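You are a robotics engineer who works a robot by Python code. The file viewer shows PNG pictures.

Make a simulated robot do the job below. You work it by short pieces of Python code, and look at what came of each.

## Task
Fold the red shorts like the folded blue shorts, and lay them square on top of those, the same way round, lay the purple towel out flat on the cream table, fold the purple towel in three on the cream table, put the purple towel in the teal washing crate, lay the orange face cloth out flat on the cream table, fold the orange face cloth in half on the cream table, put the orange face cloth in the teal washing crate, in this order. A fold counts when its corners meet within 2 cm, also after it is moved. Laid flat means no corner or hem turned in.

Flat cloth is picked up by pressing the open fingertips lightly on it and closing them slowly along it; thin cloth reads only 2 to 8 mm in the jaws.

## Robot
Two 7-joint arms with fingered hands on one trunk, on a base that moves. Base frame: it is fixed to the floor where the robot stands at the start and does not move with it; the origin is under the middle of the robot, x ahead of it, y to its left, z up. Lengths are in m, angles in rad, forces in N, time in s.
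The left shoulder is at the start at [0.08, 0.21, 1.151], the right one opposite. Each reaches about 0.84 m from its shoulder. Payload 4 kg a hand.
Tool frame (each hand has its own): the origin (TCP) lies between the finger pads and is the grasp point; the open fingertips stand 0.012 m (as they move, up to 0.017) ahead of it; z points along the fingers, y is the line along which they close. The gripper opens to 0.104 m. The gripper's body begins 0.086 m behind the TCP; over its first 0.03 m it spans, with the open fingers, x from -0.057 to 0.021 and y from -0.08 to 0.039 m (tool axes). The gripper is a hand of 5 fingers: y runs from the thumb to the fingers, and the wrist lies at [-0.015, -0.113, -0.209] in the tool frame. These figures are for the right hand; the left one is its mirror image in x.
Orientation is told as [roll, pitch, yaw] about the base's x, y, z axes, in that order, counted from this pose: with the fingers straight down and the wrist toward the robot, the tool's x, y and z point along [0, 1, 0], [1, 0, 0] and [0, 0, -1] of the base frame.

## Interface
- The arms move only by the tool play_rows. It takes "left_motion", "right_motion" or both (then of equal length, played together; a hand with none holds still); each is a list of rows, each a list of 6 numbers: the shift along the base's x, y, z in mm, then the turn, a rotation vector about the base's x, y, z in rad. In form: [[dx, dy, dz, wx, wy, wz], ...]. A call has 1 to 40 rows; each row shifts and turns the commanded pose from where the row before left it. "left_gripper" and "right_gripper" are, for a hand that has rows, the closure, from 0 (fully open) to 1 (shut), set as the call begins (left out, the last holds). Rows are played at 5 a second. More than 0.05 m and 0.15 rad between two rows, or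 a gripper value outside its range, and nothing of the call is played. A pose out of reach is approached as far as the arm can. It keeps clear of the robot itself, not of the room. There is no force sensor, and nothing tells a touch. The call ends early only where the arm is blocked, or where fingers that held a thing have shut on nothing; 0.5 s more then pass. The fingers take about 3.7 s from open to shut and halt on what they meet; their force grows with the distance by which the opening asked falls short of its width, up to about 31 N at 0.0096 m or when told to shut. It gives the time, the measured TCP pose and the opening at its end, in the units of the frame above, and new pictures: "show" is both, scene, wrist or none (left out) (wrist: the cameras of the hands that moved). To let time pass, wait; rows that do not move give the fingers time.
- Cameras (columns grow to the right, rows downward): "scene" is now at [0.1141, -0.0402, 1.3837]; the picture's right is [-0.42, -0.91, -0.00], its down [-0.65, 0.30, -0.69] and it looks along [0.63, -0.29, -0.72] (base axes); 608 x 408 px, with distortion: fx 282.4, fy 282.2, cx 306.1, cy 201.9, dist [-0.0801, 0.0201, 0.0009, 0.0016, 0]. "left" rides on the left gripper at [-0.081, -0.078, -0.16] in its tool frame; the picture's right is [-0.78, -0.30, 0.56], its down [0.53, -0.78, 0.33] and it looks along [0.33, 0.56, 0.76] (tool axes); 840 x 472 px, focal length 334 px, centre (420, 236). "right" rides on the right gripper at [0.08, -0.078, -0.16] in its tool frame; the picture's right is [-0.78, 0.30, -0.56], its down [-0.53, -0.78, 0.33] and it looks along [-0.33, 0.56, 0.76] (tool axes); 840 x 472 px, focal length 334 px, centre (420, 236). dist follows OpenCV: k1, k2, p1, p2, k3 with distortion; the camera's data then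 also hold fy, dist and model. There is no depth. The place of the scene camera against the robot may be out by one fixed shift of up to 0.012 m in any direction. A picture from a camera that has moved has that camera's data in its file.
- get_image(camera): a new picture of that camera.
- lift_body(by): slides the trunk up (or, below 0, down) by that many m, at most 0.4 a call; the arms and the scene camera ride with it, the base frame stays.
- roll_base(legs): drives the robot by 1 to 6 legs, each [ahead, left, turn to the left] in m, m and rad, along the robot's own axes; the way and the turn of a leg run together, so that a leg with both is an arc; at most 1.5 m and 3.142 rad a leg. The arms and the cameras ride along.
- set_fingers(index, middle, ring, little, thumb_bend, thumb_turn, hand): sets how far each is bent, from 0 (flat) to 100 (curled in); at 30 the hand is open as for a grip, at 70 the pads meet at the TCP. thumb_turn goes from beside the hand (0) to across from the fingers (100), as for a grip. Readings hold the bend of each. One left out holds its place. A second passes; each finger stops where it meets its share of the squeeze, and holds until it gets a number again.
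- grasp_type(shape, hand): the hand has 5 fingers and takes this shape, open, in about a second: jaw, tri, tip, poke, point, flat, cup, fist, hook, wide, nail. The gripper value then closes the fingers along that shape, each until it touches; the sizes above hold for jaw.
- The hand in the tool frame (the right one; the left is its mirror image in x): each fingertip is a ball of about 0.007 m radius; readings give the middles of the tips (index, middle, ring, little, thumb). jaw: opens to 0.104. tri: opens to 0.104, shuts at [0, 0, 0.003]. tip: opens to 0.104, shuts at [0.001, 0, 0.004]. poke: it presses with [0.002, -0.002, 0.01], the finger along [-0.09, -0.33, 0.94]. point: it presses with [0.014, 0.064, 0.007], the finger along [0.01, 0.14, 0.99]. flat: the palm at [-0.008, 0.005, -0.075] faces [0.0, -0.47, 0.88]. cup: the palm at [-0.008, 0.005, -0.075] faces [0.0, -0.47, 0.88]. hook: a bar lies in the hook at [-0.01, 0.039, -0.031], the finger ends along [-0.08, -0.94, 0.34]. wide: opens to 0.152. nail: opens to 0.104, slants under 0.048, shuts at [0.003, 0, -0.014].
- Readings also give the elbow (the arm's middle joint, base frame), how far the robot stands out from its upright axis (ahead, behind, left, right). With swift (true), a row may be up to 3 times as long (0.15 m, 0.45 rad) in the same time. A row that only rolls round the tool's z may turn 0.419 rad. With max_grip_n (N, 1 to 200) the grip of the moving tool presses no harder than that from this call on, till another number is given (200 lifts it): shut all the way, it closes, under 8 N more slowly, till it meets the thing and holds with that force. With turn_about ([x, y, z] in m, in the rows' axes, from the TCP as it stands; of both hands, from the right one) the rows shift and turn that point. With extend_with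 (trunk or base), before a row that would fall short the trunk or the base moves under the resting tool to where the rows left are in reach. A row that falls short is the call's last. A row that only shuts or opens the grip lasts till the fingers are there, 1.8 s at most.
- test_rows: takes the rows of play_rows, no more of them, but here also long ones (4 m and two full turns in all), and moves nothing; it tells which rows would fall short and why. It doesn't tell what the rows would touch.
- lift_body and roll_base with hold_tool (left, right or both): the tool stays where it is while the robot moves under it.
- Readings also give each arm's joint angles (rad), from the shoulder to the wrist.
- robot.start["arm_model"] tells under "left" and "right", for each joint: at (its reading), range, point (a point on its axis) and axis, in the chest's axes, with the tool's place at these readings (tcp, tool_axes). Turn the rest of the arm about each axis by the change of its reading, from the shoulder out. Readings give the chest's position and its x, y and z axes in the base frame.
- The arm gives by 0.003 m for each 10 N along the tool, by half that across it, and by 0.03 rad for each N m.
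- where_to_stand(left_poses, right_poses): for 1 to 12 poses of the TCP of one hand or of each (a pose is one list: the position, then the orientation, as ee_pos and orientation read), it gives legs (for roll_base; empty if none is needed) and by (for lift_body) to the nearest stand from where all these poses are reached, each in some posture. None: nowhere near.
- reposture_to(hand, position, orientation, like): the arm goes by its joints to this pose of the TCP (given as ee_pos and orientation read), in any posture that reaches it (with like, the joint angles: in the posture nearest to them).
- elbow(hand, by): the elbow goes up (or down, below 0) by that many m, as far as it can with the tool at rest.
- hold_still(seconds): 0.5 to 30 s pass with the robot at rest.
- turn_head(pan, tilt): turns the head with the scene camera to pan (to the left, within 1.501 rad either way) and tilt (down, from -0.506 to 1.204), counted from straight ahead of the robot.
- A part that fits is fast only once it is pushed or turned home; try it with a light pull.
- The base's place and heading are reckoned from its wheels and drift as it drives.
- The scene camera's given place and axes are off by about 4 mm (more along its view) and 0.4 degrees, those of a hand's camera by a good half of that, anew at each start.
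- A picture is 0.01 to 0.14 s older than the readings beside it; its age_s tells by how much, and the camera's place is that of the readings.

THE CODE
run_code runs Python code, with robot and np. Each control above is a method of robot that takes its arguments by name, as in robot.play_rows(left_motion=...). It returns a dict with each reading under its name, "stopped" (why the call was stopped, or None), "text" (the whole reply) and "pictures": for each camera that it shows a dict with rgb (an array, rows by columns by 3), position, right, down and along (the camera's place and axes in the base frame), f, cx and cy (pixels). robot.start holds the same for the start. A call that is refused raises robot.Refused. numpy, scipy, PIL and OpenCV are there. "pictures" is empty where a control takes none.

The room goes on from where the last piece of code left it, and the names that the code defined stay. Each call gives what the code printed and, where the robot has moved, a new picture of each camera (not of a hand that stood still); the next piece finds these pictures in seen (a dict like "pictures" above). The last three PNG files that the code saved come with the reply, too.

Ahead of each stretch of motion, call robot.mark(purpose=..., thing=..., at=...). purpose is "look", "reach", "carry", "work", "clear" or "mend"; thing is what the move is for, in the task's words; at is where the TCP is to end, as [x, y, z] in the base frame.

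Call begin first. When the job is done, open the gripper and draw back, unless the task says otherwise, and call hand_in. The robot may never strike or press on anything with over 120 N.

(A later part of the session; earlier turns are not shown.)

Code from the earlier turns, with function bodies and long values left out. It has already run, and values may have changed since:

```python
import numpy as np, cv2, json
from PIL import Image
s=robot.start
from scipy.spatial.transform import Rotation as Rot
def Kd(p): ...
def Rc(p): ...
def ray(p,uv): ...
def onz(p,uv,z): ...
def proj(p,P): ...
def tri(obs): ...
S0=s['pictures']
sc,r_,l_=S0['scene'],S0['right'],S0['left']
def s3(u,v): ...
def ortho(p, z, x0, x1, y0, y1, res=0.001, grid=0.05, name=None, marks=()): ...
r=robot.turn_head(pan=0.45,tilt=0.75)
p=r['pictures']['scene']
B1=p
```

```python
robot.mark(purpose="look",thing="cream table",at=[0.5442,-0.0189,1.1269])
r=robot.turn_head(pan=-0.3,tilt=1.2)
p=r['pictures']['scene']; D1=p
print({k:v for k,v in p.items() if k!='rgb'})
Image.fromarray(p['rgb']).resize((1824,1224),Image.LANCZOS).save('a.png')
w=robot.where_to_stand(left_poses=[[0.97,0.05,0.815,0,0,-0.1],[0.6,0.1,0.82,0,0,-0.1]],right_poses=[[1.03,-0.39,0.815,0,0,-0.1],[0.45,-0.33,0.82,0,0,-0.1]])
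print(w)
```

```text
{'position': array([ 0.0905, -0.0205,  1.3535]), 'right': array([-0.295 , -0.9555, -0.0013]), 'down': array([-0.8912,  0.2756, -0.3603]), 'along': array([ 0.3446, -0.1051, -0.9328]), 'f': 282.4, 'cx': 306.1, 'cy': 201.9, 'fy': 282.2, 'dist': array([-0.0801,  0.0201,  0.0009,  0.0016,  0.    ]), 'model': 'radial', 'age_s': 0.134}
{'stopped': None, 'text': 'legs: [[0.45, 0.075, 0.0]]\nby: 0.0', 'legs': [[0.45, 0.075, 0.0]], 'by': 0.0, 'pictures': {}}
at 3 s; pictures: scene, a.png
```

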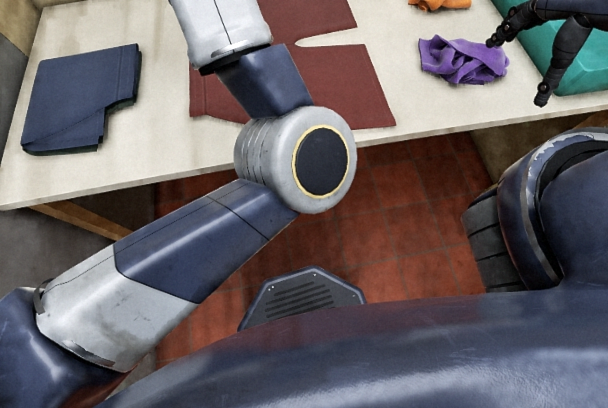

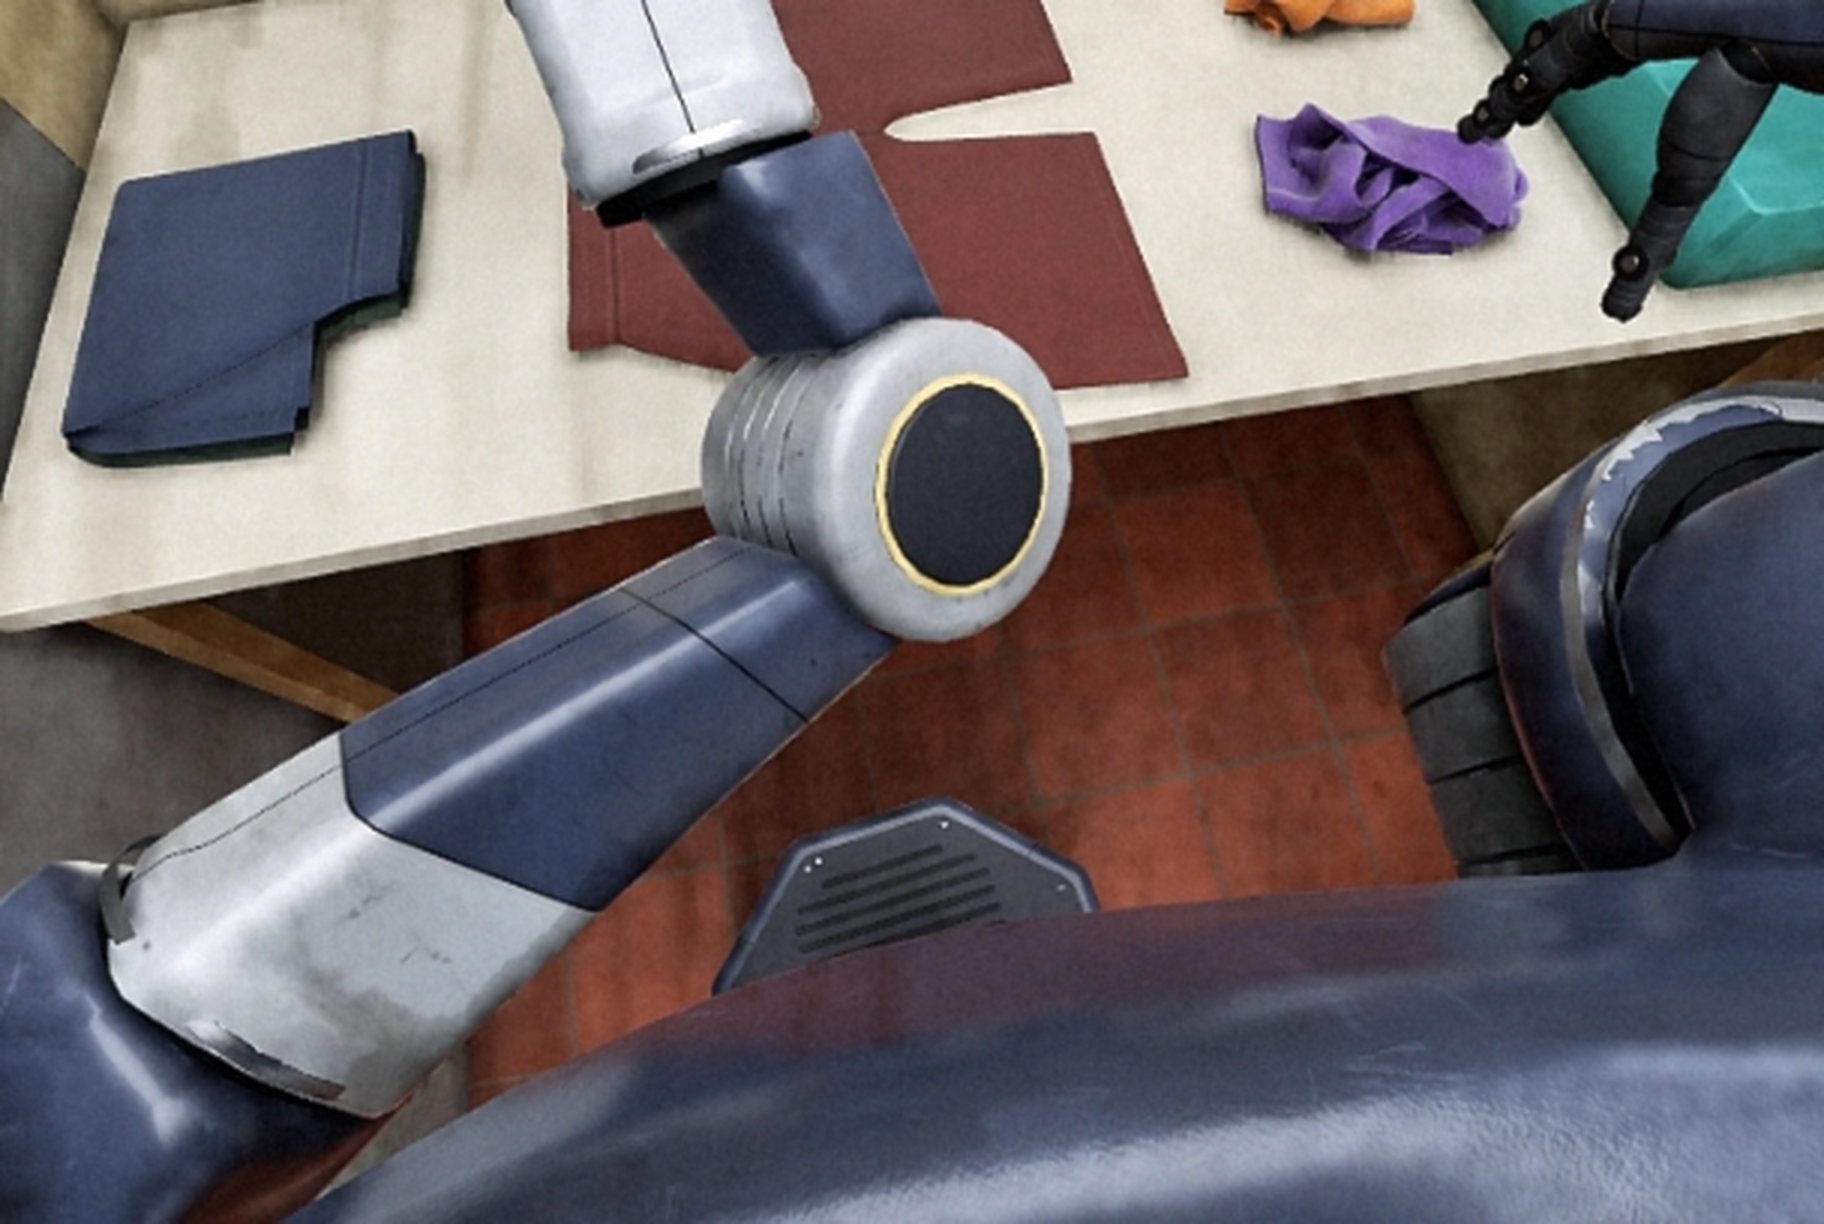

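```python
from scipy.optimize import least_squares
AM=s['arm_model']
R0=np.array([[0,1,0],[1,0,0],[0,0,-1.]]).T
def Rori(o): return Rot.from_euler('xyz',o).as_matrix()@R0
def oriR(R): return Rot.from_matrix(R@R0.T).as_euler('xyz')
def fk(h,q):
    m=AM[h];R=np.eye(3);t=np.zeros(3);pts=[]
    for i in range(7):
        a=np.array(m['axis'][i]);a=a/np.linalg.norm(a);c=np.array(m['point'][i])
        pts.append(R@c+t)
        Ri=Rot.from_rotvec(a*(q[i]-m['at'][i])).as_matrix()
        t=R@(c-Ri@c)+t;R=R@Ri
    return R@np.array(m['tcp'])+t,R@np.array(m['tool_axes']).T,pts
def ik(h,P,R,base,q0=None,w=0.002):
    # base=(x,y,heading,chestz)
    Rb=Rot.from_euler('z',base[2]).as_matrix()
    Pc=Rb.T@(np.array(P)-np.array([base[0],base[1],base[3]]));Rc_=Rb.T@R
    rg=np.array(AM[h]['range']);q0=np.array(AM[h]['at'] if q0 is None else q0)
    def f(q):
        p,Rr,_=fk(h,q)
        return np.r_[p-Pc,0.2*Rot.from_matrix(Rr@Rc_.T).as_rotvec(),w*(q-q0)]
    so=least_squares(f,np.clip(q0,rg[:,0]+.03,rg[:,1]-.03),bounds=(rg[:,0]+.02,rg[:,1]-.02))
    e=f(so.x);p,Rr,pts=fk(h,so.x)
    return so.x.round(2),round(float(np.linalg.norm(e[:6])),4),(Rb@pts[3]+np.array([base[0],base[1],base[3]])).round(3)
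TY=-0.105
U=np.array([np.cos(TY),np.sin(TY),0]);V=np.array([-np.sin(TY),np.cos(TY),0]);Z=np.array([0,0,1.])
def uvz(u,v,z): return U*u+V*v+Z*z
def touv(P): return np.round([np.dot(P[:2],U[:2]),np.dot(P[:2],V[:2])],4)
zt=0.803
print('table corners',touv(onz(B1,s3(572,634),zt)),touv(onz(B1,s3(932,354),zt)),touv(onz(sc,s3(1778,556),zt)),touv(onz(sc,s3(100,500),zt)))
print('front edge',[touv(onz(sc,s3(*a),zt)) for a in[(0,1090),(600,922),(1000,803),(1400,680)]],[touv(onz(r_,a,zt)) for a in[(0,55),(200,196),(400,338)]])
print('gray wall foot',touv(onz(B1,s3(830,803),0)),touv(onz(B1,s3(680,990),0)),touv(onz(D1,s3(465,600),0)),touv(onz(D1,s3(470,1080),0)))
print('right wall foot',touv(onz(sc,s3(1320,740),0)),touv(onz(sc,s3(1420,850),0)),touv(onz(D1,s3(1410,400),0)),touv(onz(D1,s3(1490,560),0)))
print('red',[touv(np.array(a)) for a in[(0.988,0.072),(0.592,0.118),(0.424,-0.345),(0.697,-0.378),(0.769,-0.387),(1.057,-0.415),(0.753,-0.195),(0.783,0.052)]])
print('blue',[touv(np.array(a)) for a in[(0.92,0.51),(0.89,0.235),(0.69,0.255),(0.64,0.535),(0.575,0.35)]])
for bu,bv,hd,cz in[(0.29,-0.08,0,1.10),(0.29,-0.08,0.15,1.10),(0.27,-0.08,0.25,1.10)]:
    b=uvz(bu,bv,0);base=(b[0],b[1],TY+hd,cz);print(bu,bv,hd,cz)
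    for h,P,o in[('left',uvz(0.955,0.155,0.815),(0,0,TY)),('left',uvz(0.6,0.155,0.815),(0,0,TY)),('right',uvz(1.07,-0.285,0.815),(0,0,TY)),('right',uvz(0.77,-0.285,1.1),(0,0,TY)),('right',uvz(0.48,-0.285,0.815),(0,0,TY))]:
        print(h,touv(P),ik(h,P,Rori(o),base,q0=[0.5,0.8,0.7,1.3,-1.1,-1.2,0] if h=='left' else [0.5,0.8,-0.7,1.3,1.1,-1.2,0]))
```

```text
table corners [0.4287 0.6541] [1.1274 0.6579] [ 0.4225 -1.1083] [1.123  0.6506]
front edge [array([0.4276, 0.4996]), array([0.4249, 0.109 ]), array([ 0.4253, -0.1979]), array([ 0.4223, -0.585 ])] [array([0.4316, 0.0185]), array([ 0.431 , -0.1938]), array([ 0.4289, -0.4984])]
gray wall foot [0.81   0.6892] [0.3822 0.6845] [0.7735 0.6734] [0.0049 0.6794]
right wall foot [ 0.7719 -1.0921] [ 0.5058 -1.1173] [ 0.8453 -1.132 ] [ 0.4953 -1.1388]
red [array([0.975 , 0.1752]), array([0.5764, 0.1794]), array([ 0.4578, -0.2987]), array([ 0.7328, -0.3029]), array([ 0.8053, -0.3043]), array([ 1.0947, -0.3019]), array([ 0.7693, -0.115 ]), array([0.7732, 0.1338])]
blue [array([0.8615, 0.6036]), array([0.8605, 0.327 ]), array([0.6595, 0.3259]), array([0.5804, 0.5991]), array([0.5352, 0.4083])]
0.29 -0.08 0 1.1
left [0.955 0.155] (array([-0.26,  0.92,  0.64,  1.15, -0.31, -1.31, -0.35]), 0.0, array([0.59 , 0.001, 0.906]))
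left [0.6   0.155] (array([ 0.12, -0.24,  0.17,  2.52,  0.2 , -1.65, -0.19]), 0.0001, array([0.29 , 0.087, 0.813]))
right [ 1.07  -0.285] (array([ 0.1 ,  1.38, -0.9 ,  0.19,  0.84, -0.86,  0.07]), 0.0002, array([ 0.619, -0.398,  1.032]))
right [ 0.77  -0.285] (array([ 0.72,  1.59, -0.73,  1.74,  1.16, -1.99,  0.74]), 0.0, array([ 0.529, -0.555,  1.094]))
right [ 0.48  -0.285] (array([ 1.85,  1.81, -2.55,  2.55,  0.14, -0.43,  1.37]), 0.0634, array([ 0.218, -0.587,  1.188]))
0.29 -0.08 0.15 1.1
left [0.955 0.155] (array([-0.38,  1.02,  0.65,  0.97, -0.37, -1.22, -0.32]), 0.0, array([0.578, 0.012, 0.929]))
left [0.6   0.155] (array([-0.05, -0.1 ,  0.08,  2.43,  0.12, -1.69, -0.13]), 0.0, array([0.298, 0.103, 0.803]))
right [ 1.07  -0.285] (array([ 0.42,  1.24, -0.87,  0.57,  0.69, -1.  ,  0.19]), 0.0, array([ 0.622, -0.43 ,  0.992]))
right [ 0.77  -0.285] (array([ 0.99,  1.62, -0.72,  1.83,  1.27, -1.99,  0.78]), 0.0, array([ 0.533, -0.564,  1.1  ]))
right [ 0.48  -0.285] (array([ 1.85,  2.02, -2.55,  2.55,  0.25, -0.33,  1.49]), 0.0777, array([ 0.296, -0.567,  1.247]))
0.27 -0.08 0.25 1.1
left [0.955 0.155] (array([-0.43,  1.18,  0.73,  0.66, -0.5 , -1.07, -0.29]), 0.0, array([0.564, 0.025, 0.972]))
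left [0.6   0.155] (array([-0.18,  0.05,  0.06,  2.3 ,  0.08, -1.71, -0.1 ]), 0.0, array([0.303, 0.112, 0.799]))
right [ 1.07  -0.285] (array([ 0.53,  1.24, -0.85,  0.55,  0.7 , -0.99,  0.16]), 0.0, array([ 0.622, -0.421,  0.993]))
right [ 0.77  -0.285] (array([ 1.11,  1.6 , -0.71,  1.83,  1.27, -1.99,  0.74]), 0.0, array([ 0.528, -0.556,  1.095]))
right [ 0.48  -0.285] (array([ 1.85,  2.09, -2.55,  2.55,  0.25, -0.35,  1.61]), 0.0773, array([ 0.323, -0.55 ,  1.264]))
at 3 s; pictures: none, as the robot has not moved
```

```python
for a in[(400,1150),(600,1030),(800,970),(1100,910),(1400,882),(1700,865)]:
    print(onz(D1,s3(*a),0.79).round(3))
def rowsto(P0,R0_,P1,R1,n=None):
    d=(np.array(P1)-np.array(P0))*1000;w=Rot.from_matrix(R1@R0_.T).as_rotvec()
    if n is None: n=1
    return [list(np.r_[d/n,w/n]) for _ in range(n)]
sh=np.array([0.268,-0.108,0])
for dz in(0,0.05):
  t=robot.test_rows(right_motion=rowsto(s['right_ee_pos'],Rori(s['right_orientation']),uvz(1.067,-0.28,0.815+dz)-sh,Rori((0,0,TY))),
                  left_motion=rowsto(s['left_ee_pos'],Rori(s['left_orientation']),uvz(0.95,0.15,0.815+dz)-sh,Rori((0,0,TY))))
  print(t)
# back wall corner line
def vline(p,a):
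    o,v=ray(p,a);return touv(o),touv(v)
print(vline(B1,s3(925,300)),vline(B1,s3(920,50)),vline(sc,s3(30,435)),vline(sc,s3(1380,250)),vline(sc,s3(1465,10)))
```

```text
[0.058 0.317 0.79 ]
[0.091 0.186 0.79 ]
[0.09  0.058 0.79 ]
[ 0.068 -0.132  0.79 ]
[ 0.023 -0.326  0.79 ]
[-0.034 -0.53   0.79 ]
{'stopped': None, 'text': 'every row is in reach\nleft fingertips at the last pose, as now bent (base frame): [[0.748, 0.147, 0.813], [0.751, 0.163, 0.812], [0.754, 0.18, 0.816], [0.752, 0.196, 0.835], [0.633, 0.165, 0.814]]\nright fingertips at the last pose, as now bent (base frame): [[0.821, -0.281, 0.813], [0.82, -0.298, 0.812], [0.818, -0.315, 0.816], [0.815, -0.33, 0.835], [0.704, -0.275, 0.814]]', 'every row is in reach': '', 'left fingertips at the last pose, as now bent (base frame)': [[0.748, 0.147, 0.813], [0.751, 0.163, 0.812], [0.754, 0.18, 0.816], [0.752, 0.196, 0.835], [0.633, 0.165, 0.814]], 'right fingertips at the last pose, as now bent (base frame)': [[0.821, -0.281, 0.813], [0.82, -0.298, 0.812], [0.818, -0.315, 0.816], [0.815, -0.33, 0.835], [0.704, -0.275, 0.814]], 'pictures': {}}
{'stopped': None, 'text': 'every row is in reach\nleft fingertips at the last pose, as now bent (base frame): [[0.748, 0.147, 0.863], [0.751, 0.163, 0.862], [0.754, 0.18, 0.866], [0.752, 0.196, 0.885], [0.633, 0.165, 0.864]]\nright fingertips at the last pose, as now bent (base frame): [[0.821, -0.281, 0.863], [0.82, -0.298, 0.862], [0.818, -0.315, 0.866], [0.815, -0.33, 0.885], [0.704, -0.275, 0.864]]', 'every row is in reach': '', 'left fingertips at the last pose, as now bent (base frame)': [[0.748, 0.147, 0.863], [0.751, 0.163, 0.862], [0.754, 0.18, 0.866], [0.752, 0.196, 0.885], [0.633, 0.165, 0.864]], 'right fingertips at the last pose, as now bent (base frame)': [[0.821, -0.281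, 0.863], [0.82, -0.298, 0.862], [0.818, -0.315, 0.866], [0.815, -0.33, 0.885], [0.704, -0.275, 0.864]], 'pictures': {}}
(array([0.1113, 0.0494]), array([0.7858, 0.4803])) (array([0.1113, 0.0494]), array([0.8401, 0.5204])) (array([ 0.1177, -0.028 ]), array([0.7657, 0.5259])) (array([ 0.1177, -0.028 ]), array([ 0.6311, -0.6967])) (array([ 0.1177, -0.028 ]), array([ 0.6667, -0.7318]))
at 3 s; pictures: scene
```

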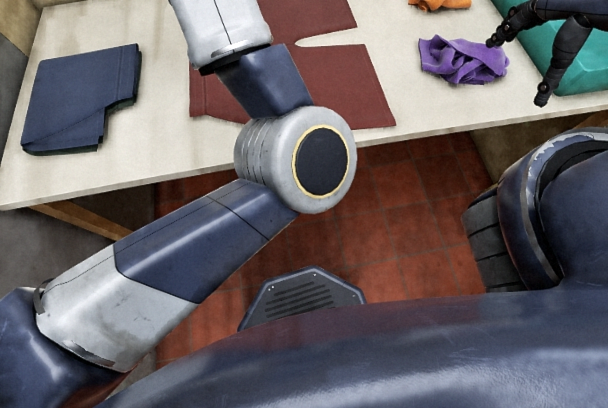

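```python
ST={}
def upd(r,show=True):
    global ST
    for k,v in r.items():
        if k not in('pictures','text'): ST[k]=v
    if show:
        print('t',r.get('time_s'),'stopped',r.get('stopped'),'base',r.get('robot x, y, heading'),'chest z',r.get('chest position',[0,0,0])[2])
        for h in('left','right'):
            if h+'_ee_pos' in r: print(' ',h,'uv',touv(np.array(r[h+'_ee_pos'])),'z',r[h+'_ee_pos'][2],'ori',r[h+'_orientation'],'gap',r[h+'_finger_gap'],'elbow',r[h+'_elbow'],'q',r[h+'_joint angles'])
    return r
upd(s,False)
robot.mark(purpose="reach",thing="red shorts",at=list(uvz(0.95,0.15,0.82)))
r=upd(robot.roll_base(legs=[[0.266,-0.108,0.0]]))
print(r['text'])
r=robot.turn_head(pan=-0.05,tilt=0.85)
A1=r['pictures']['scene']
```

```text
t 5.0 stopped None base [0.2635, -0.1068, -0.018] chest z 1.1508
  left uv [ 0.8193 -0.0499] z 1.126 ori [0.003, 0.005, -0.014] gap 0.1036 elbow [0.49, -0.162, 1.12] q [-1.016, 1.517, 0.724, 1.332, -1.145, -1.726, -0.108]
  right uv [ 0.6238 -0.4604] z 1.0603 ori [0.004, 0.005, -0.014] gap 0.1036 elbow [0.281, -0.589, 1.032] q [1.728, 1.216, -0.681, 2.075, 1.515, -1.871, 0.134]
time_s: 5.0
left_ee_pos: [0.8096, -0.1355, 1.126]
left_orientation: [0.003, 0.005, -0.014]
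left_finger_gap: 0.1036
left_shape: jaw
left_bend: [30.0, 30.0, 30.0, 30.0, 30.0, 97.0]
left_fingertips: [[-0.006, 0.0585, 0.0035], [0.0112, 0.0588, 0.0045], [0.0281, 0.0597, 0.0005], [0.0431, 0.0572, -0.0188], [-0.0006, -0.0587, 0.0018]]
left_joint angles: [-1.016, 1.517, 0.724, 1.332, -1.145, -1.726, -0.108]
left_elbow: [0.49, -0.162, 1.12]
right_ee_pos: [0.5721, -0.5232, 1.0603]
right_orientation: [0.004, 0.005, -0.014]
right_finger_gap: 0.1036
right_shape: jaw
right_bend: [30.0, 30.0, 30.0, 30.0, 30.0, 97.0]
right_fingertips: [[0.0058, 0.0577, 0.0034], [-0.0113, 0.0588, 0.0045], [-0.0278, 0.0587, 0.0], [-0.0431, 0.057, -0.0181], [-0.0007, -0.059, 0.002]]
right_joint angles: [1.728, 1.216, -0.681, 2.075, 1.515, -1.871, 0.134]
right_elbow: [0.281, -0.589, 1.032]
trunk travel left (down, up): [-0.526, 0.314]
robot x, y, heading: [0.2635, -0.1068, -0.018]
stands out: [0.62, 0.27, 0.3, 0.54]
chest position: [0.2701, -0.1117, 1.1508]
chest axes: [[0.9999, -0.0145, -0.0056], [0.0145, 0.9999, 0.0033], [0.0055, -0.0034, 1.0]]
head pan, tilt: [-0.3, 1.199]
at 6 s; pictures: scene, right, left
```

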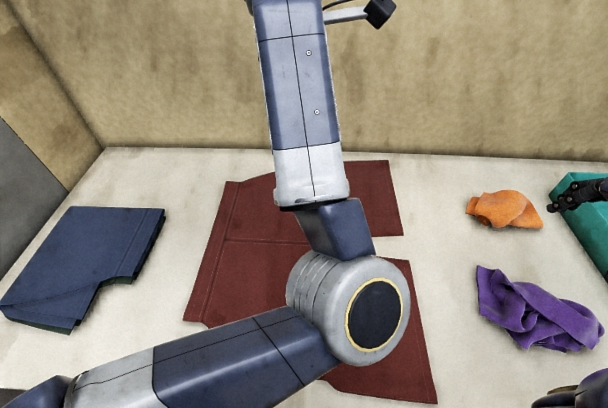

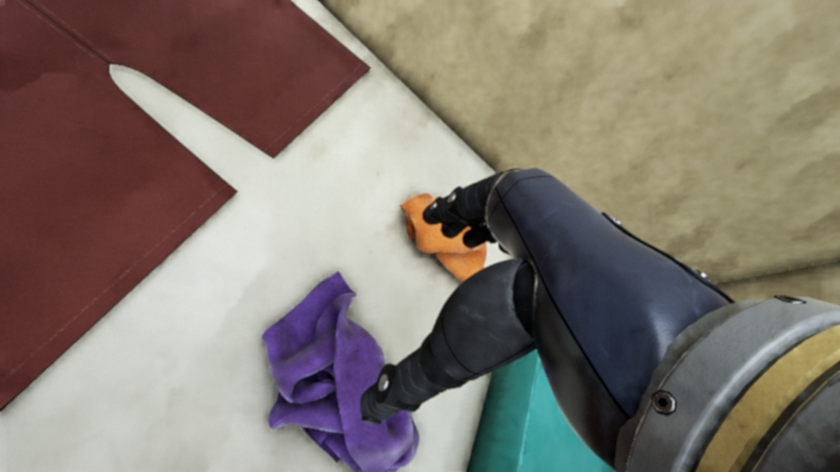

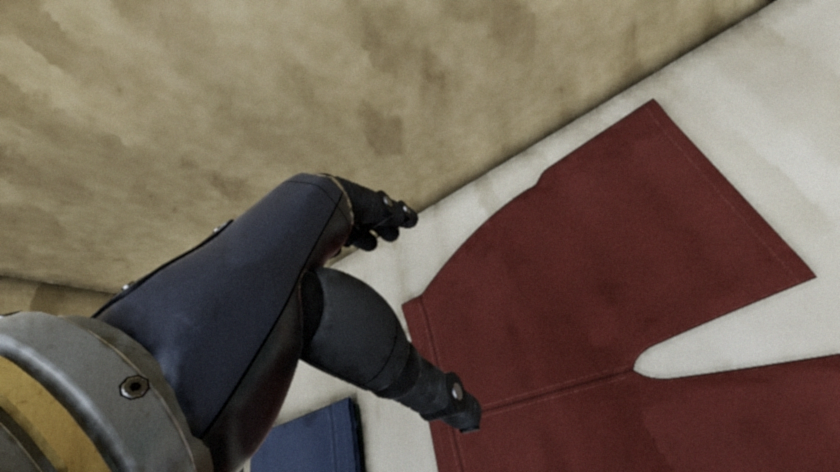

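```python
upd(r)
P1=dict(seen)
def refine(p,uv,win=4):
    g=cv2.cvtColor(np.ascontiguousarray(p['rgb']),cv2.COLOR_RGB2GRAY).astype(np.float32)
    c=np.array([[uv]],np.float32);cv2.cornerSubPix(g,c,(win,win),(-1,-1),(3,50,1e-3));return c[0,0].astype(float)
def T(obs,ref=True):
    X,e=tri([(p,refine(p,a) if ref else a) for p,a in obs]);print(touv(X),round(X[2],4),e);return X
a,b,c=P1['scene'],P1['right'],P1['left']
T([(b,(369,69)),(c,(654,99))]);T([(a,(388,160)),(b,(369,69)),(c,(654,99))])
T([(b,(274,157)),(c,(817,278))]);T([(a,(403,235)),(b,(274,157)),(c,(817,278))])
T([(b,(109,66)),(c,(633,366))],False)
T([(b,(274,157)),(r_,(404,104))]);T([(b,(237,191)),(r_,(387,124))]);T([(c,(817,278)),(l_,(728,65))])
T([(a,(403,235)),(sc,s3(953,490))]);T([(a,(183,320)),(sc,s3(495,779)),(B1,s3(1069,732))])
def otab(p,z,u0,u1,v0,v1,res=0.001,grid=0.05,name=None,marks=(),gain=1.0,polys=()):
    us=np.arange(u1,u0,-res); vs=np.arange(v1,v0,-res)
    A,B=np.meshgrid(us,vs,indexing='ij')
    P=A.reshape(-1,1)*U+B.reshape(-1,1)*V+Z*z
    uv=proj(p,P).astype(np.float32)
    im=cv2.remap(np.ascontiguousarray(p['rgb']),uv[:,0].reshape(A.shape),uv[:,1].reshape(A.shape),cv2.INTER_CUBIC)
    if gain!=1: im=(255*(im/255.)**(1/gain)).astype(np.uint8)
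    if grid:
        ov=im.copy()
        for x in np.arange(np.ceil(u0/grid)*grid,u1,grid):
            r=int(round((u1-x)/res)); cv2.line(ov,(0,r),(im.shape[1],r),(0,255,255),1)
        for y in np.arange(np.ceil(v0/grid)*grid,v1,grid):
            c=int(round((v1-y)/res)); cv2.line(ov,(c,0),(c,im.shape[0]),(0,255,255),1)
        im=cv2.addWeighted(ov,0.25,im,0.75,0)
        for x in np.arange(np.ceil(u0/grid)*grid,u1,grid):
            r=int(round((u1-x)/res)); cv2.putText(im,'%.2f'%x,(2,r-2),0,0.45,(255,255,0),1)
        for y in np.arange(np.ceil(v0/grid)*grid,v1,grid):
            c=int(round((v1-y)/res)); cv2.putText(im,'%.2f'%y,(c+2,12),0,0.45,(255,255,0),1)
    for m in marks:
        cv2.circle(im,(int(round((v1-m[1])/res)),int(round((u1-m[0])/res))),4,(0,255,0),1)
    for pl in polys:
        cv2.polylines(im,[np.array([[(v1-m[1])/res,(u1-m[0])/res] for m in pl]).round().astype(np.int32)],True,(0,255,0),1)
    if name: Image.fromarray(im).save(name)
    return im
otab(a,0.803,0.38,1.2,-0.9,0.72,res=0.001,name='a.png',gain=1.3)
otab(a,0.82,0.48,0.95,0.25,0.7,res=0.0004,name='b.png',gain=1.8);
```

```text
t 6.2 stopped None base [0.2635, -0.1067, -0.018] chest z 1.1508
  left uv [ 0.8176 -0.0496] z 1.1268 ori [0.003, 0.004, -0.014] gap 0.1036 elbow [0.49, -0.161, 1.12] q [-1.011, 1.517, 0.726, 1.323, -1.143, -1.721, -0.103]
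  right uv [ 0.6221 -0.46  ] z 1.061 ori [0.002, 0.004, -0.014] gap 0.1036 elbow [0.283, -0.589, 1.032] q [1.723, 1.215, -0.688, 2.07, 1.506, -1.868, 0.131]
[ 1.0754 -0.3071] 0.8132 [0.0003, 0.0003]
[ 1.0787 -0.3057] 0.8096 [0.0036, 0.0009, 0.003]
[ 0.7976 -0.304 ] 0.809 [0.0013, 0.0013]
[ 0.7987 -0.3029] 0.8044 [0.0033, 0.0028, 0.0023]
[ 0.7689 -0.1158] 0.8007 [0.0006, 0.0006]
[ 0.8005 -0.3032] 0.8073 [0.0013, 0.0013]
[ 0.7331 -0.3022] 0.8055 [0.0008, 0.0008]
[ 0.7968 -0.3021] 0.8101 [0.0006, 0.0006]
[ 0.7889 -0.2949] 0.8158 [0.0002, 0.0002]
[0.5692 0.1829] 0.81 [0.0012, 0.0019, 0.0024]
at 6 s; pictures: a.png, b.png
```

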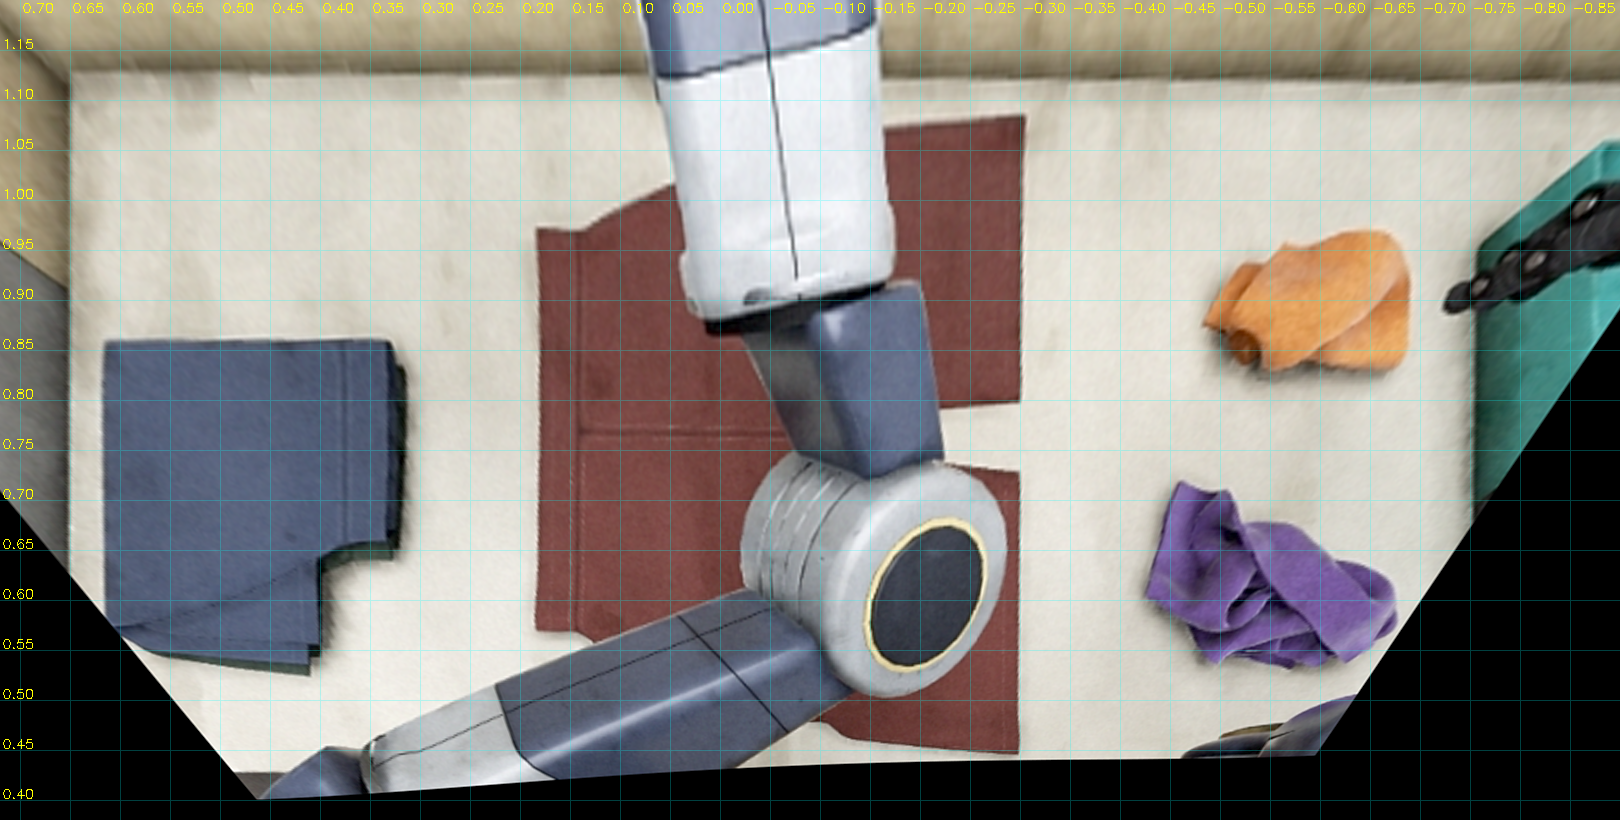

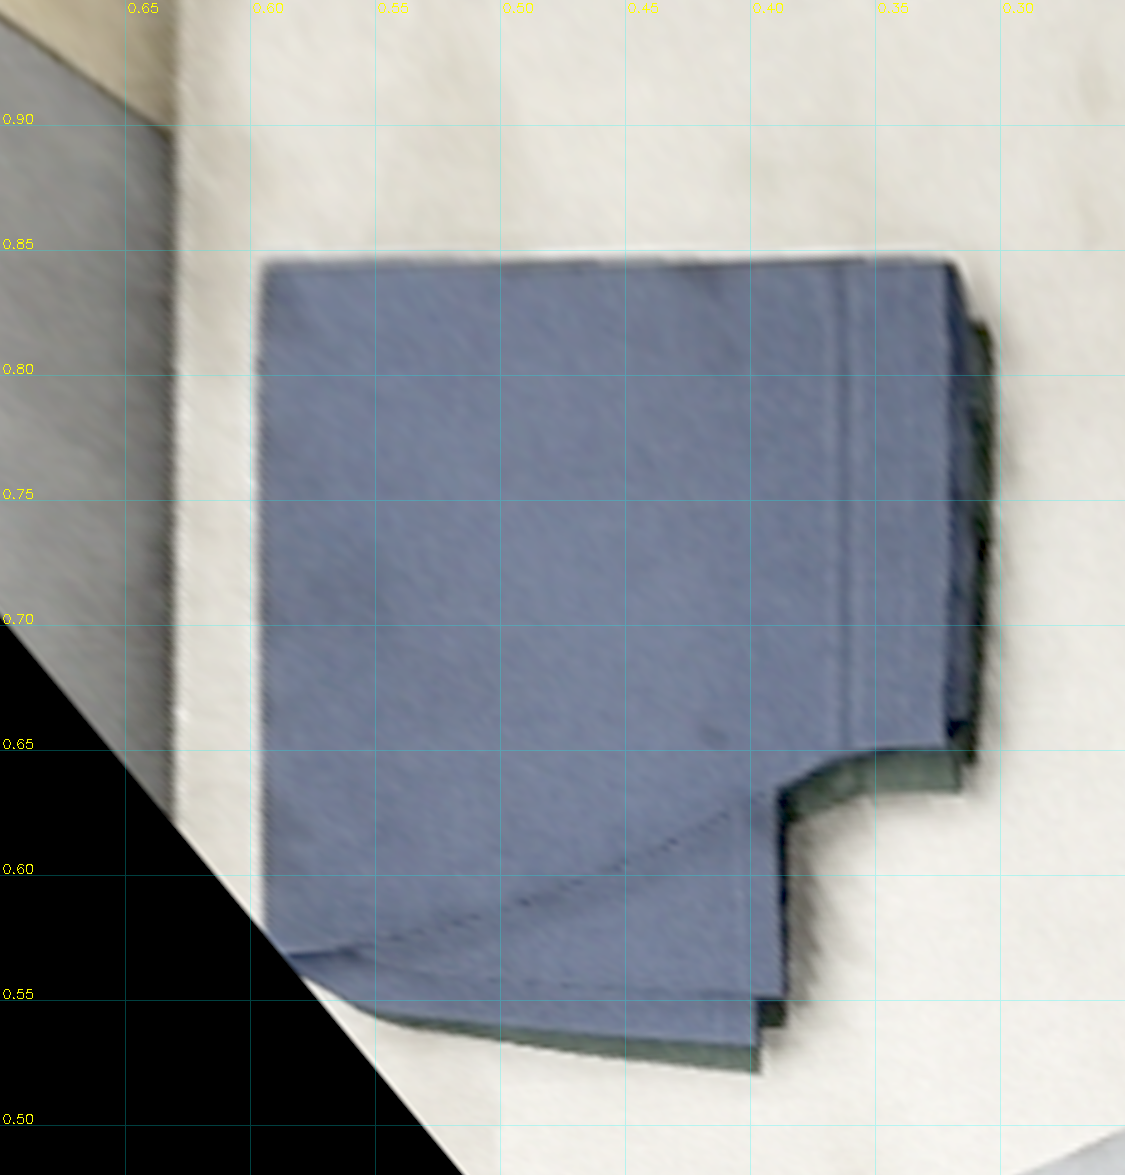

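```python
from scipy.spatial.transform import Slerp
from scipy.interpolate import CubicSpline, PchipInterpolator
CMD={}
def sync(h=None):
    for k in ([h] if h else ['left','right']):
        CMD[k]=[np.array(ST[k+'_ee_pos'],float),Rori(ST[k+'_orientation'])]
sync()
def RT(yaw=0,pitch=0,roll=0):
    # table-frame orientation; pitch>0: fingers point away from robot (+u); roll>0: fingers point to +v
    return Rot.from_euler('z',TY).as_matrix()@Rot.from_euler('x',roll).as_matrix()@Rot.from_euler('y',-pitch).as_matrix()@Rot.from_euler('z',yaw).as_matrix()@R0
def W(u,v,z,yaw=0,pitch=0,roll=0): return (uvz(u,v,z),RT(yaw,pitch,roll))
def plan(paths,step=0.035,wstep=0.12,n=None,ease=True,smooth=True):
    # paths: hand -> list of (P,R); same number of waypoints for both
    full={h:[tuple(CMD[h])]+list(w) for h,w in paths.items()}
    m=len(next(iter(full.values())))
    seg=np.zeros(m-1)
    for h,w in full.items():
        for i in range(m-1):
            seg[i]=max(seg[i],np.linalg.norm(w[i+1][0]-w[i][0])/step,Rot.from_matrix(w[i+1][1]@w[i][1].T).magnitude()/wstep,1e-3)
    t=np.r_[0,np.cumsum(seg)]
    N=n or max(1,int(np.ceil(t[-1]*1.0+(1.5 if ease else 0))))
    while True:
        wv=np.ones(N)
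        if ease and N>=4: wv[0]=0.5;wv[-1]=0.35;wv[-2]=0.75
        ts=np.r_[0,np.cumsum(wv)];ts=np.clip(ts/ts[-1]*t[-1],0,t[-1])
        out={};ok=True;poses={}
        for h,w in full.items():
            Pp=np.array([a[0] for a in w])
            Ps=PchipInterpolator(t,Pp)(ts) if smooth and m>2 else np.stack([np.interp(ts,t,Pp[:,i]) for i in range(3)],1)
            Rs=Slerp(t,Rot.from_matrix(np.array([a[1] for a in w])))(ts)
            d=np.diff(Ps,axis=0);wr=(Rs[1:]*Rs[:-1].inv()).as_rotvec()
            if np.linalg.norm(d,axis=1).max()>0.0495 or np.linalg.norm(wr,axis=1).max()>0.148: ok=False
            out[h]=np.c_[d*1000,wr].tolist()
        if ok: return out
        N+=1
def play(rows,grip=None,show=True,**kw):
    N=len(next(iter(rows.values())))
    for i in range(0,N,40):
        a={h+'_motion':v[i:i+40] for h,v in rows.items()}
        if grip and i==0:
            for h,g in grip.items(): a[h+'_gripper']=float(g)
        r=robot.play_rows(**a,**kw)
        upd(r,False)
        for h,v in rows.items():
            for row in v[i:i+40]:
                CMD[h][0]=CMD[h][0]+np.array(row[:3])/1000;CMD[h][1]=Rot.from_rotvec(row[3:]).as_matrix()@CMD[h][1]
        if r['stopped']: print(r['text']);break
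    if show:
        upd(r)
        for h in rows: print('  err',h,((np.array(r[h+'_ee_pos'])-CMD[h][0])*1000).round(1),Rot.from_matrix(Rori(r[h+'_orientation'])@CMD[h][1].T).as_rotvec().round(3),'bend',r[h+'_bend'],'tips',r[h+'_fingertips'])
    return r
def test(rows):
    N=len(next(iter(rows.values())))
    k=int(np.ceil(N/40));a={}
    for h,v in rows.items():
        v=np.array(v);a[h+'_motion']=[v[i:i+k].sum(0).tolist() for i in range(0,N,k)]
    t=robot.test_rows(**a)['text'];t='\n'.join(l for l in t.split('\n') if 'fingertips at' not in l);return t
def go(paths,grip=None,step=0.035,n=None,ease=True,smooth=True,show=True,check=True,wstep=0.12,**kw):
    rows=plan(paths,step=step,n=n,ease=ease,smooth=smooth,wstep=wstep)
    if check:
        t=test(rows)
        if not t.startswith('every row'): print('NOT PLAYED:',t);return None
    return play(rows,grip,show,**kw)
def mk(p,thing,P): robot.mark(purpose=p,thing=thing,at=[round(float(x),3) for x in P])
mk('reach','red shorts',uvz(0.94,0.155,0.815))
r=go({'left':[W(0.93,0.155,0.90,0,0.03)],'right':[W(1.03,-0.275,0.90,0,0.03)]},grip={'left':0.68,'right':0.68},step=0.04)
```

```text
t 10.2 stopped None base [0.2634, -0.1067, -0.018] chest z 1.1512
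  left uv [0.9292 0.1564] z 0.9007 ori [0.0, -0.031, -0.101] gap 0.0322 elbow [0.568, -0.057, 1.023] q [-0.539, 1.161, 1.087, 1.192, -0.632, -1.243, -0.576]
  right uv [ 1.0295 -0.2747] z 0.8997 ori [-0.002, -0.03, -0.103] gap 0.0329 elbow [0.586, -0.467, 1.061] q [0.466, 1.293, -1.105, 0.812, 0.806, -1.059, 0.382]
  err left [-0.6  1.4  0.7] [-0.    -0.001  0.004] bend [57.0, 57.0, 57.0, 57.0, 57.0, 100.0] tips [[-0.0065, 0.0231, 0.0042], [0.0112, 0.0242, 0.0045], [0.0267, 0.0252, -0.0005], [0.0416, 0.0258, -0.0118], [0.0003, -0.024, 0.0031]]
  err right [-0.5  0.3 -0.3] [-0.002  0.     0.002] bend [57.0, 57.0, 57.0, 57.0, 58.0, 100.0] tips [[0.0056, 0.0242, 0.0043], [-0.0112, 0.0244, 0.0034], [-0.0269, 0.025, -0.0008], [-0.042, 0.0261, -0.0119], [0.0003, -0.0237, 0.0027]]
at 10 s; pictures: scene, right, left
```

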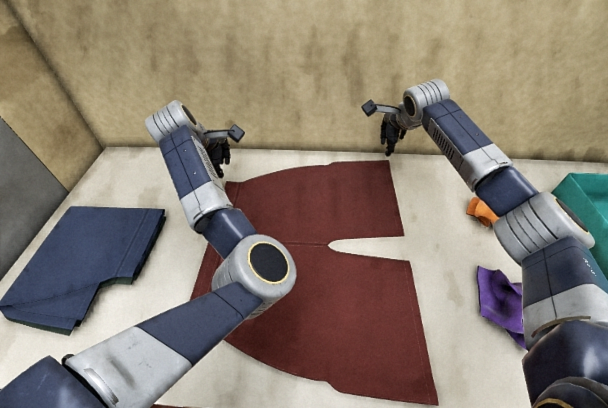

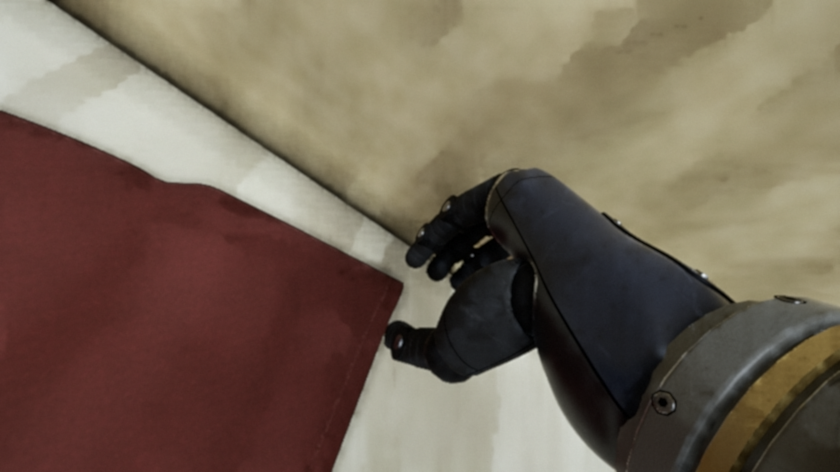

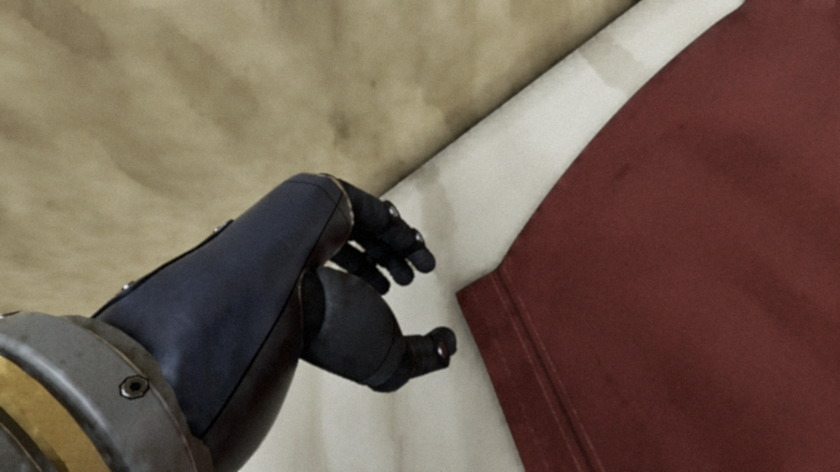

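```python
P2=dict(seen)
T([(P2['right'],(403,283)),(P1['right'],(369,69))]);T([(P2['right'],(403,283)),(P1['left'],(654,99))]);T([(P2['right'],(403,283)),(r_,(452,47))])
T([(P2['right'],(403,283)),(P1['right'],(369,69)),(P1['left'],(654,99)),(r_,(452,47))])
T([(P2['left'],(455,293)),(P1['left'],(402,305))]);T([(P2['left'],(455,293)),(l_,(411,164))]);T([(P2['left'],(455,293)),(P2['scene'],(226,181))])
for z in(0.80,0.805,0.81):
    print(z,touv(onz(P2['right'],refine(P2['right'],(403,283)),z)),touv(onz(P2['left'],refine(P2['left'],(455,293)),z)))
# check hand-camera calibration against the fingertips
def tipsW(h):
    return np.array(ST[h+'_ee_pos'])+np.array(ST[h+'_fingertips'])@Rori(ST[h+'_orientation']).T
ims=[]
for h in('left','right'):
    uv=proj(P2[h],tipsW(h));im=cv2.resize(P2[h]['rgb'][200:400,320:520],None,fx=4,fy=4,interpolation=cv2.INTER_CUBIC)
    im=(255*(im/255.)**0.55).astype(np.uint8)
    for a in uv: cv2.circle(im,(int((a[0]-320+.5)*4),int((a[1]-200+.5)*4)),int(4*334*0.007/0.2),(0,255,0),1)
    ims.append(im)
Image.fromarray(np.hstack(ims)).save('a.png')
otab(P2['scene'],0.805,0.38,1.2,-0.5,0.3,res=0.0007,name='b.png',gain=1.3);
```

```text
[ 1.0843 -0.3065] 0.8074 [0.0013, 0.0013]
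[ 1.1033 -0.322 ] 0.7743 [0.0008, 0.0008]
[ 1.0832 -0.3044] 0.809 [0.0024, 0.0024]
[ 1.0805 -0.3059] 0.8097 [0.0032, 0.0007, 0.0037, 0.0035]
[0.9624 0.1713] 0.8177 [0.0004, 0.0004]
[0.9639 0.1718] 0.8155 [0.0005, 0.0005]
[0.9618 0.1799] 0.8204 [0.009, 0.009]
0.8 [ 1.0896 -0.3111] [0.9714 0.1785]
0.805 [ 1.0868 -0.3088] [0.969  0.1765]
0.81 [ 1.084  -0.3065] [0.9666 0.1745]
at 10 s; pictures: a.png, b.png
```

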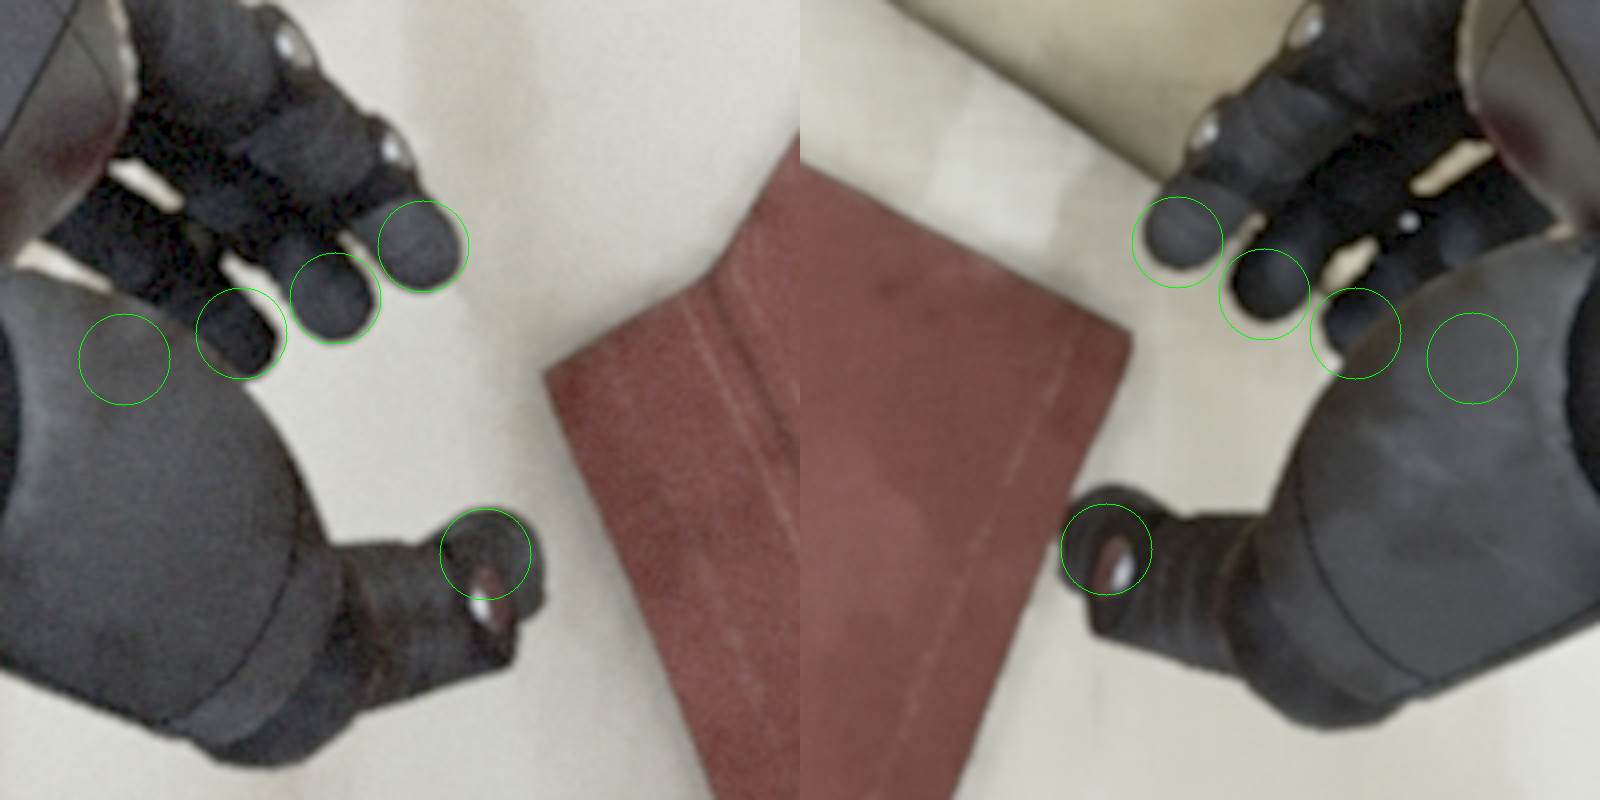

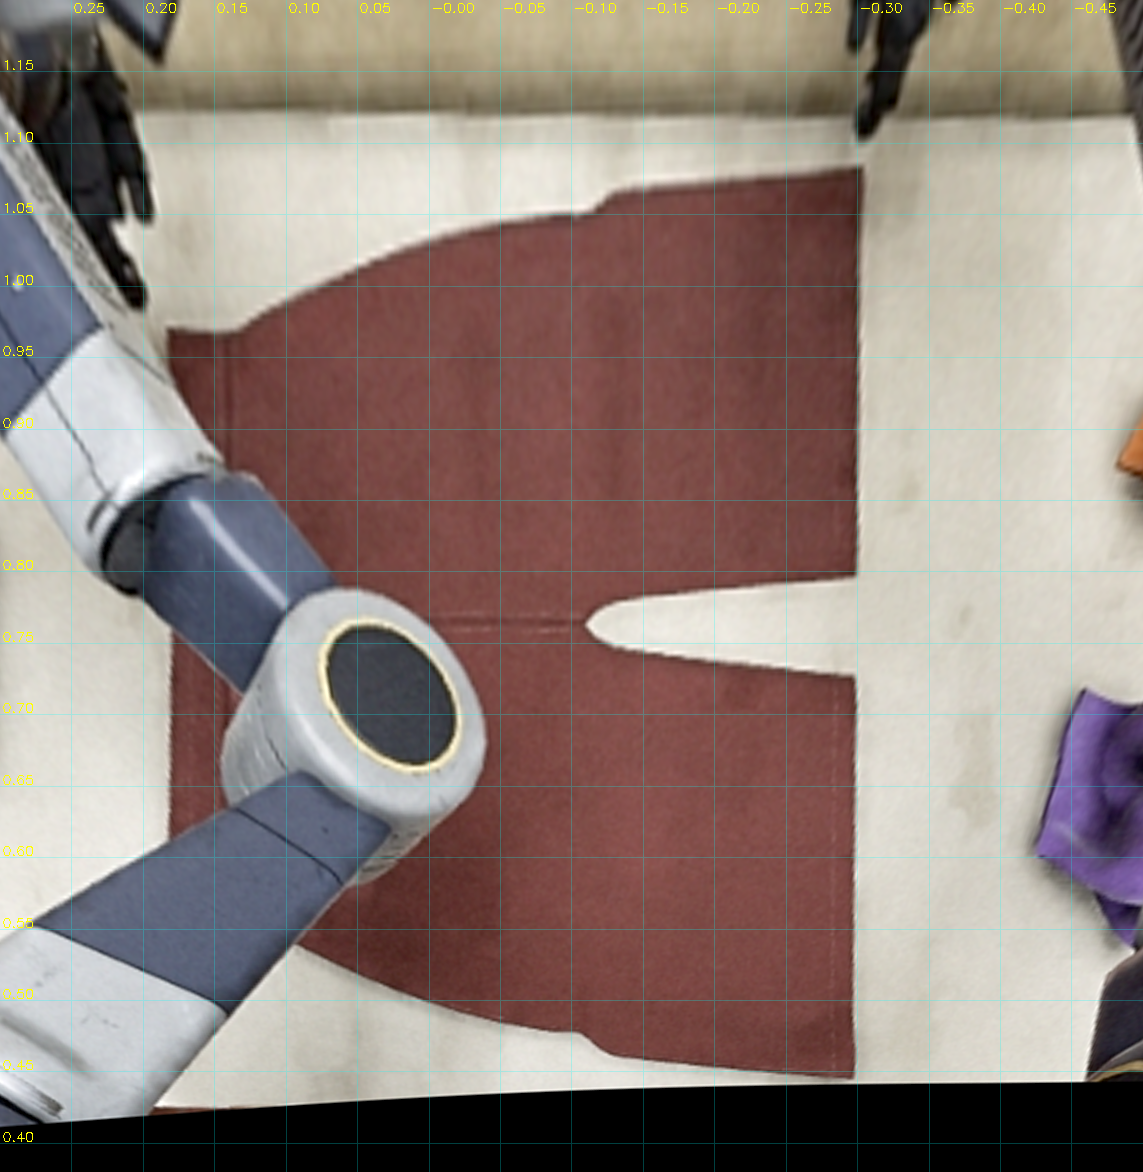

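```python
r=go({'left':[W(0.932,0.151,0.826,0,0.03)],'right':[W(1.051,-0.282,0.826,0,0.03)]},step=0.02)
P3={h:robot.get_image(camera=h)['pictures'][h] for h in('left','right')}
def zoom(p,x0,y0,x1,y1,k=4,g=0.6,pts=()):
    im=cv2.resize(np.ascontiguousarray(p['rgb'][y0:y1,x0:x1]),None,fx=k,fy=k,interpolation=cv2.INTER_CUBIC)
    im=(255*(im/255.)**g).astype(np.uint8)
    for a in pts: cv2.circle(im,(int((a[0]-x0+.5)*k),int((a[1]-y0+.5)*k)),5,(0,255,0),1)
    return im
def hz(P,name='a.png',box=(300,180,540,420),k=3.5):
    Image.fromarray(np.hstack([zoom(P[h],*box,k=k) for h in('left','right') if h in P])).save(name)
hz(P3)
```

```text
t 12.4 stopped None base [0.2634, -0.1067, -0.018] chest z 1.1508
  left uv [0.9314 0.1528] z 0.8269 ori [0.0, -0.031, -0.101] gap 0.0322 elbow [0.554, -0.05, 0.993] q [-0.545, 1.045, 1.147, 1.114, -0.56, -1.079, -0.579]
  right uv [ 1.0496 -0.2807] z 0.8268 ori [-0.002, -0.03, -0.103] gap 0.0329 elbow [0.5929, -0.439, 1.04] q [0.365, 1.225, -1.08, 0.555, 0.806, -0.855, 0.278]
  err left [-0.4  1.8  0.9] [-0.    -0.001  0.004] bend [57.0, 57.0, 57.0, 57.0, 57.0, 100.0] tips [[-0.0065, 0.0231, 0.0042], [0.0112, 0.0242, 0.0045], [0.0267, 0.0252, -0.0005], [0.0416, 0.0258, -0.0118], [0.0003, -0.024, 0.0031]]
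  err right [-1.3  1.4  0.8] [-0.002  0.     0.002] bend [57.0, 57.0, 57.0, 57.0, 58.0, 100.0] tips [[0.0056, 0.0242, 0.0043], [-0.0112, 0.0244, 0.0034], [-0.0269, 0.025, -0.0008], [-0.042, 0.0261, -0.0119], [0.0003, -0.0237, 0.0027]]
at 12 s; pictures: scene, right, left, a.png
```

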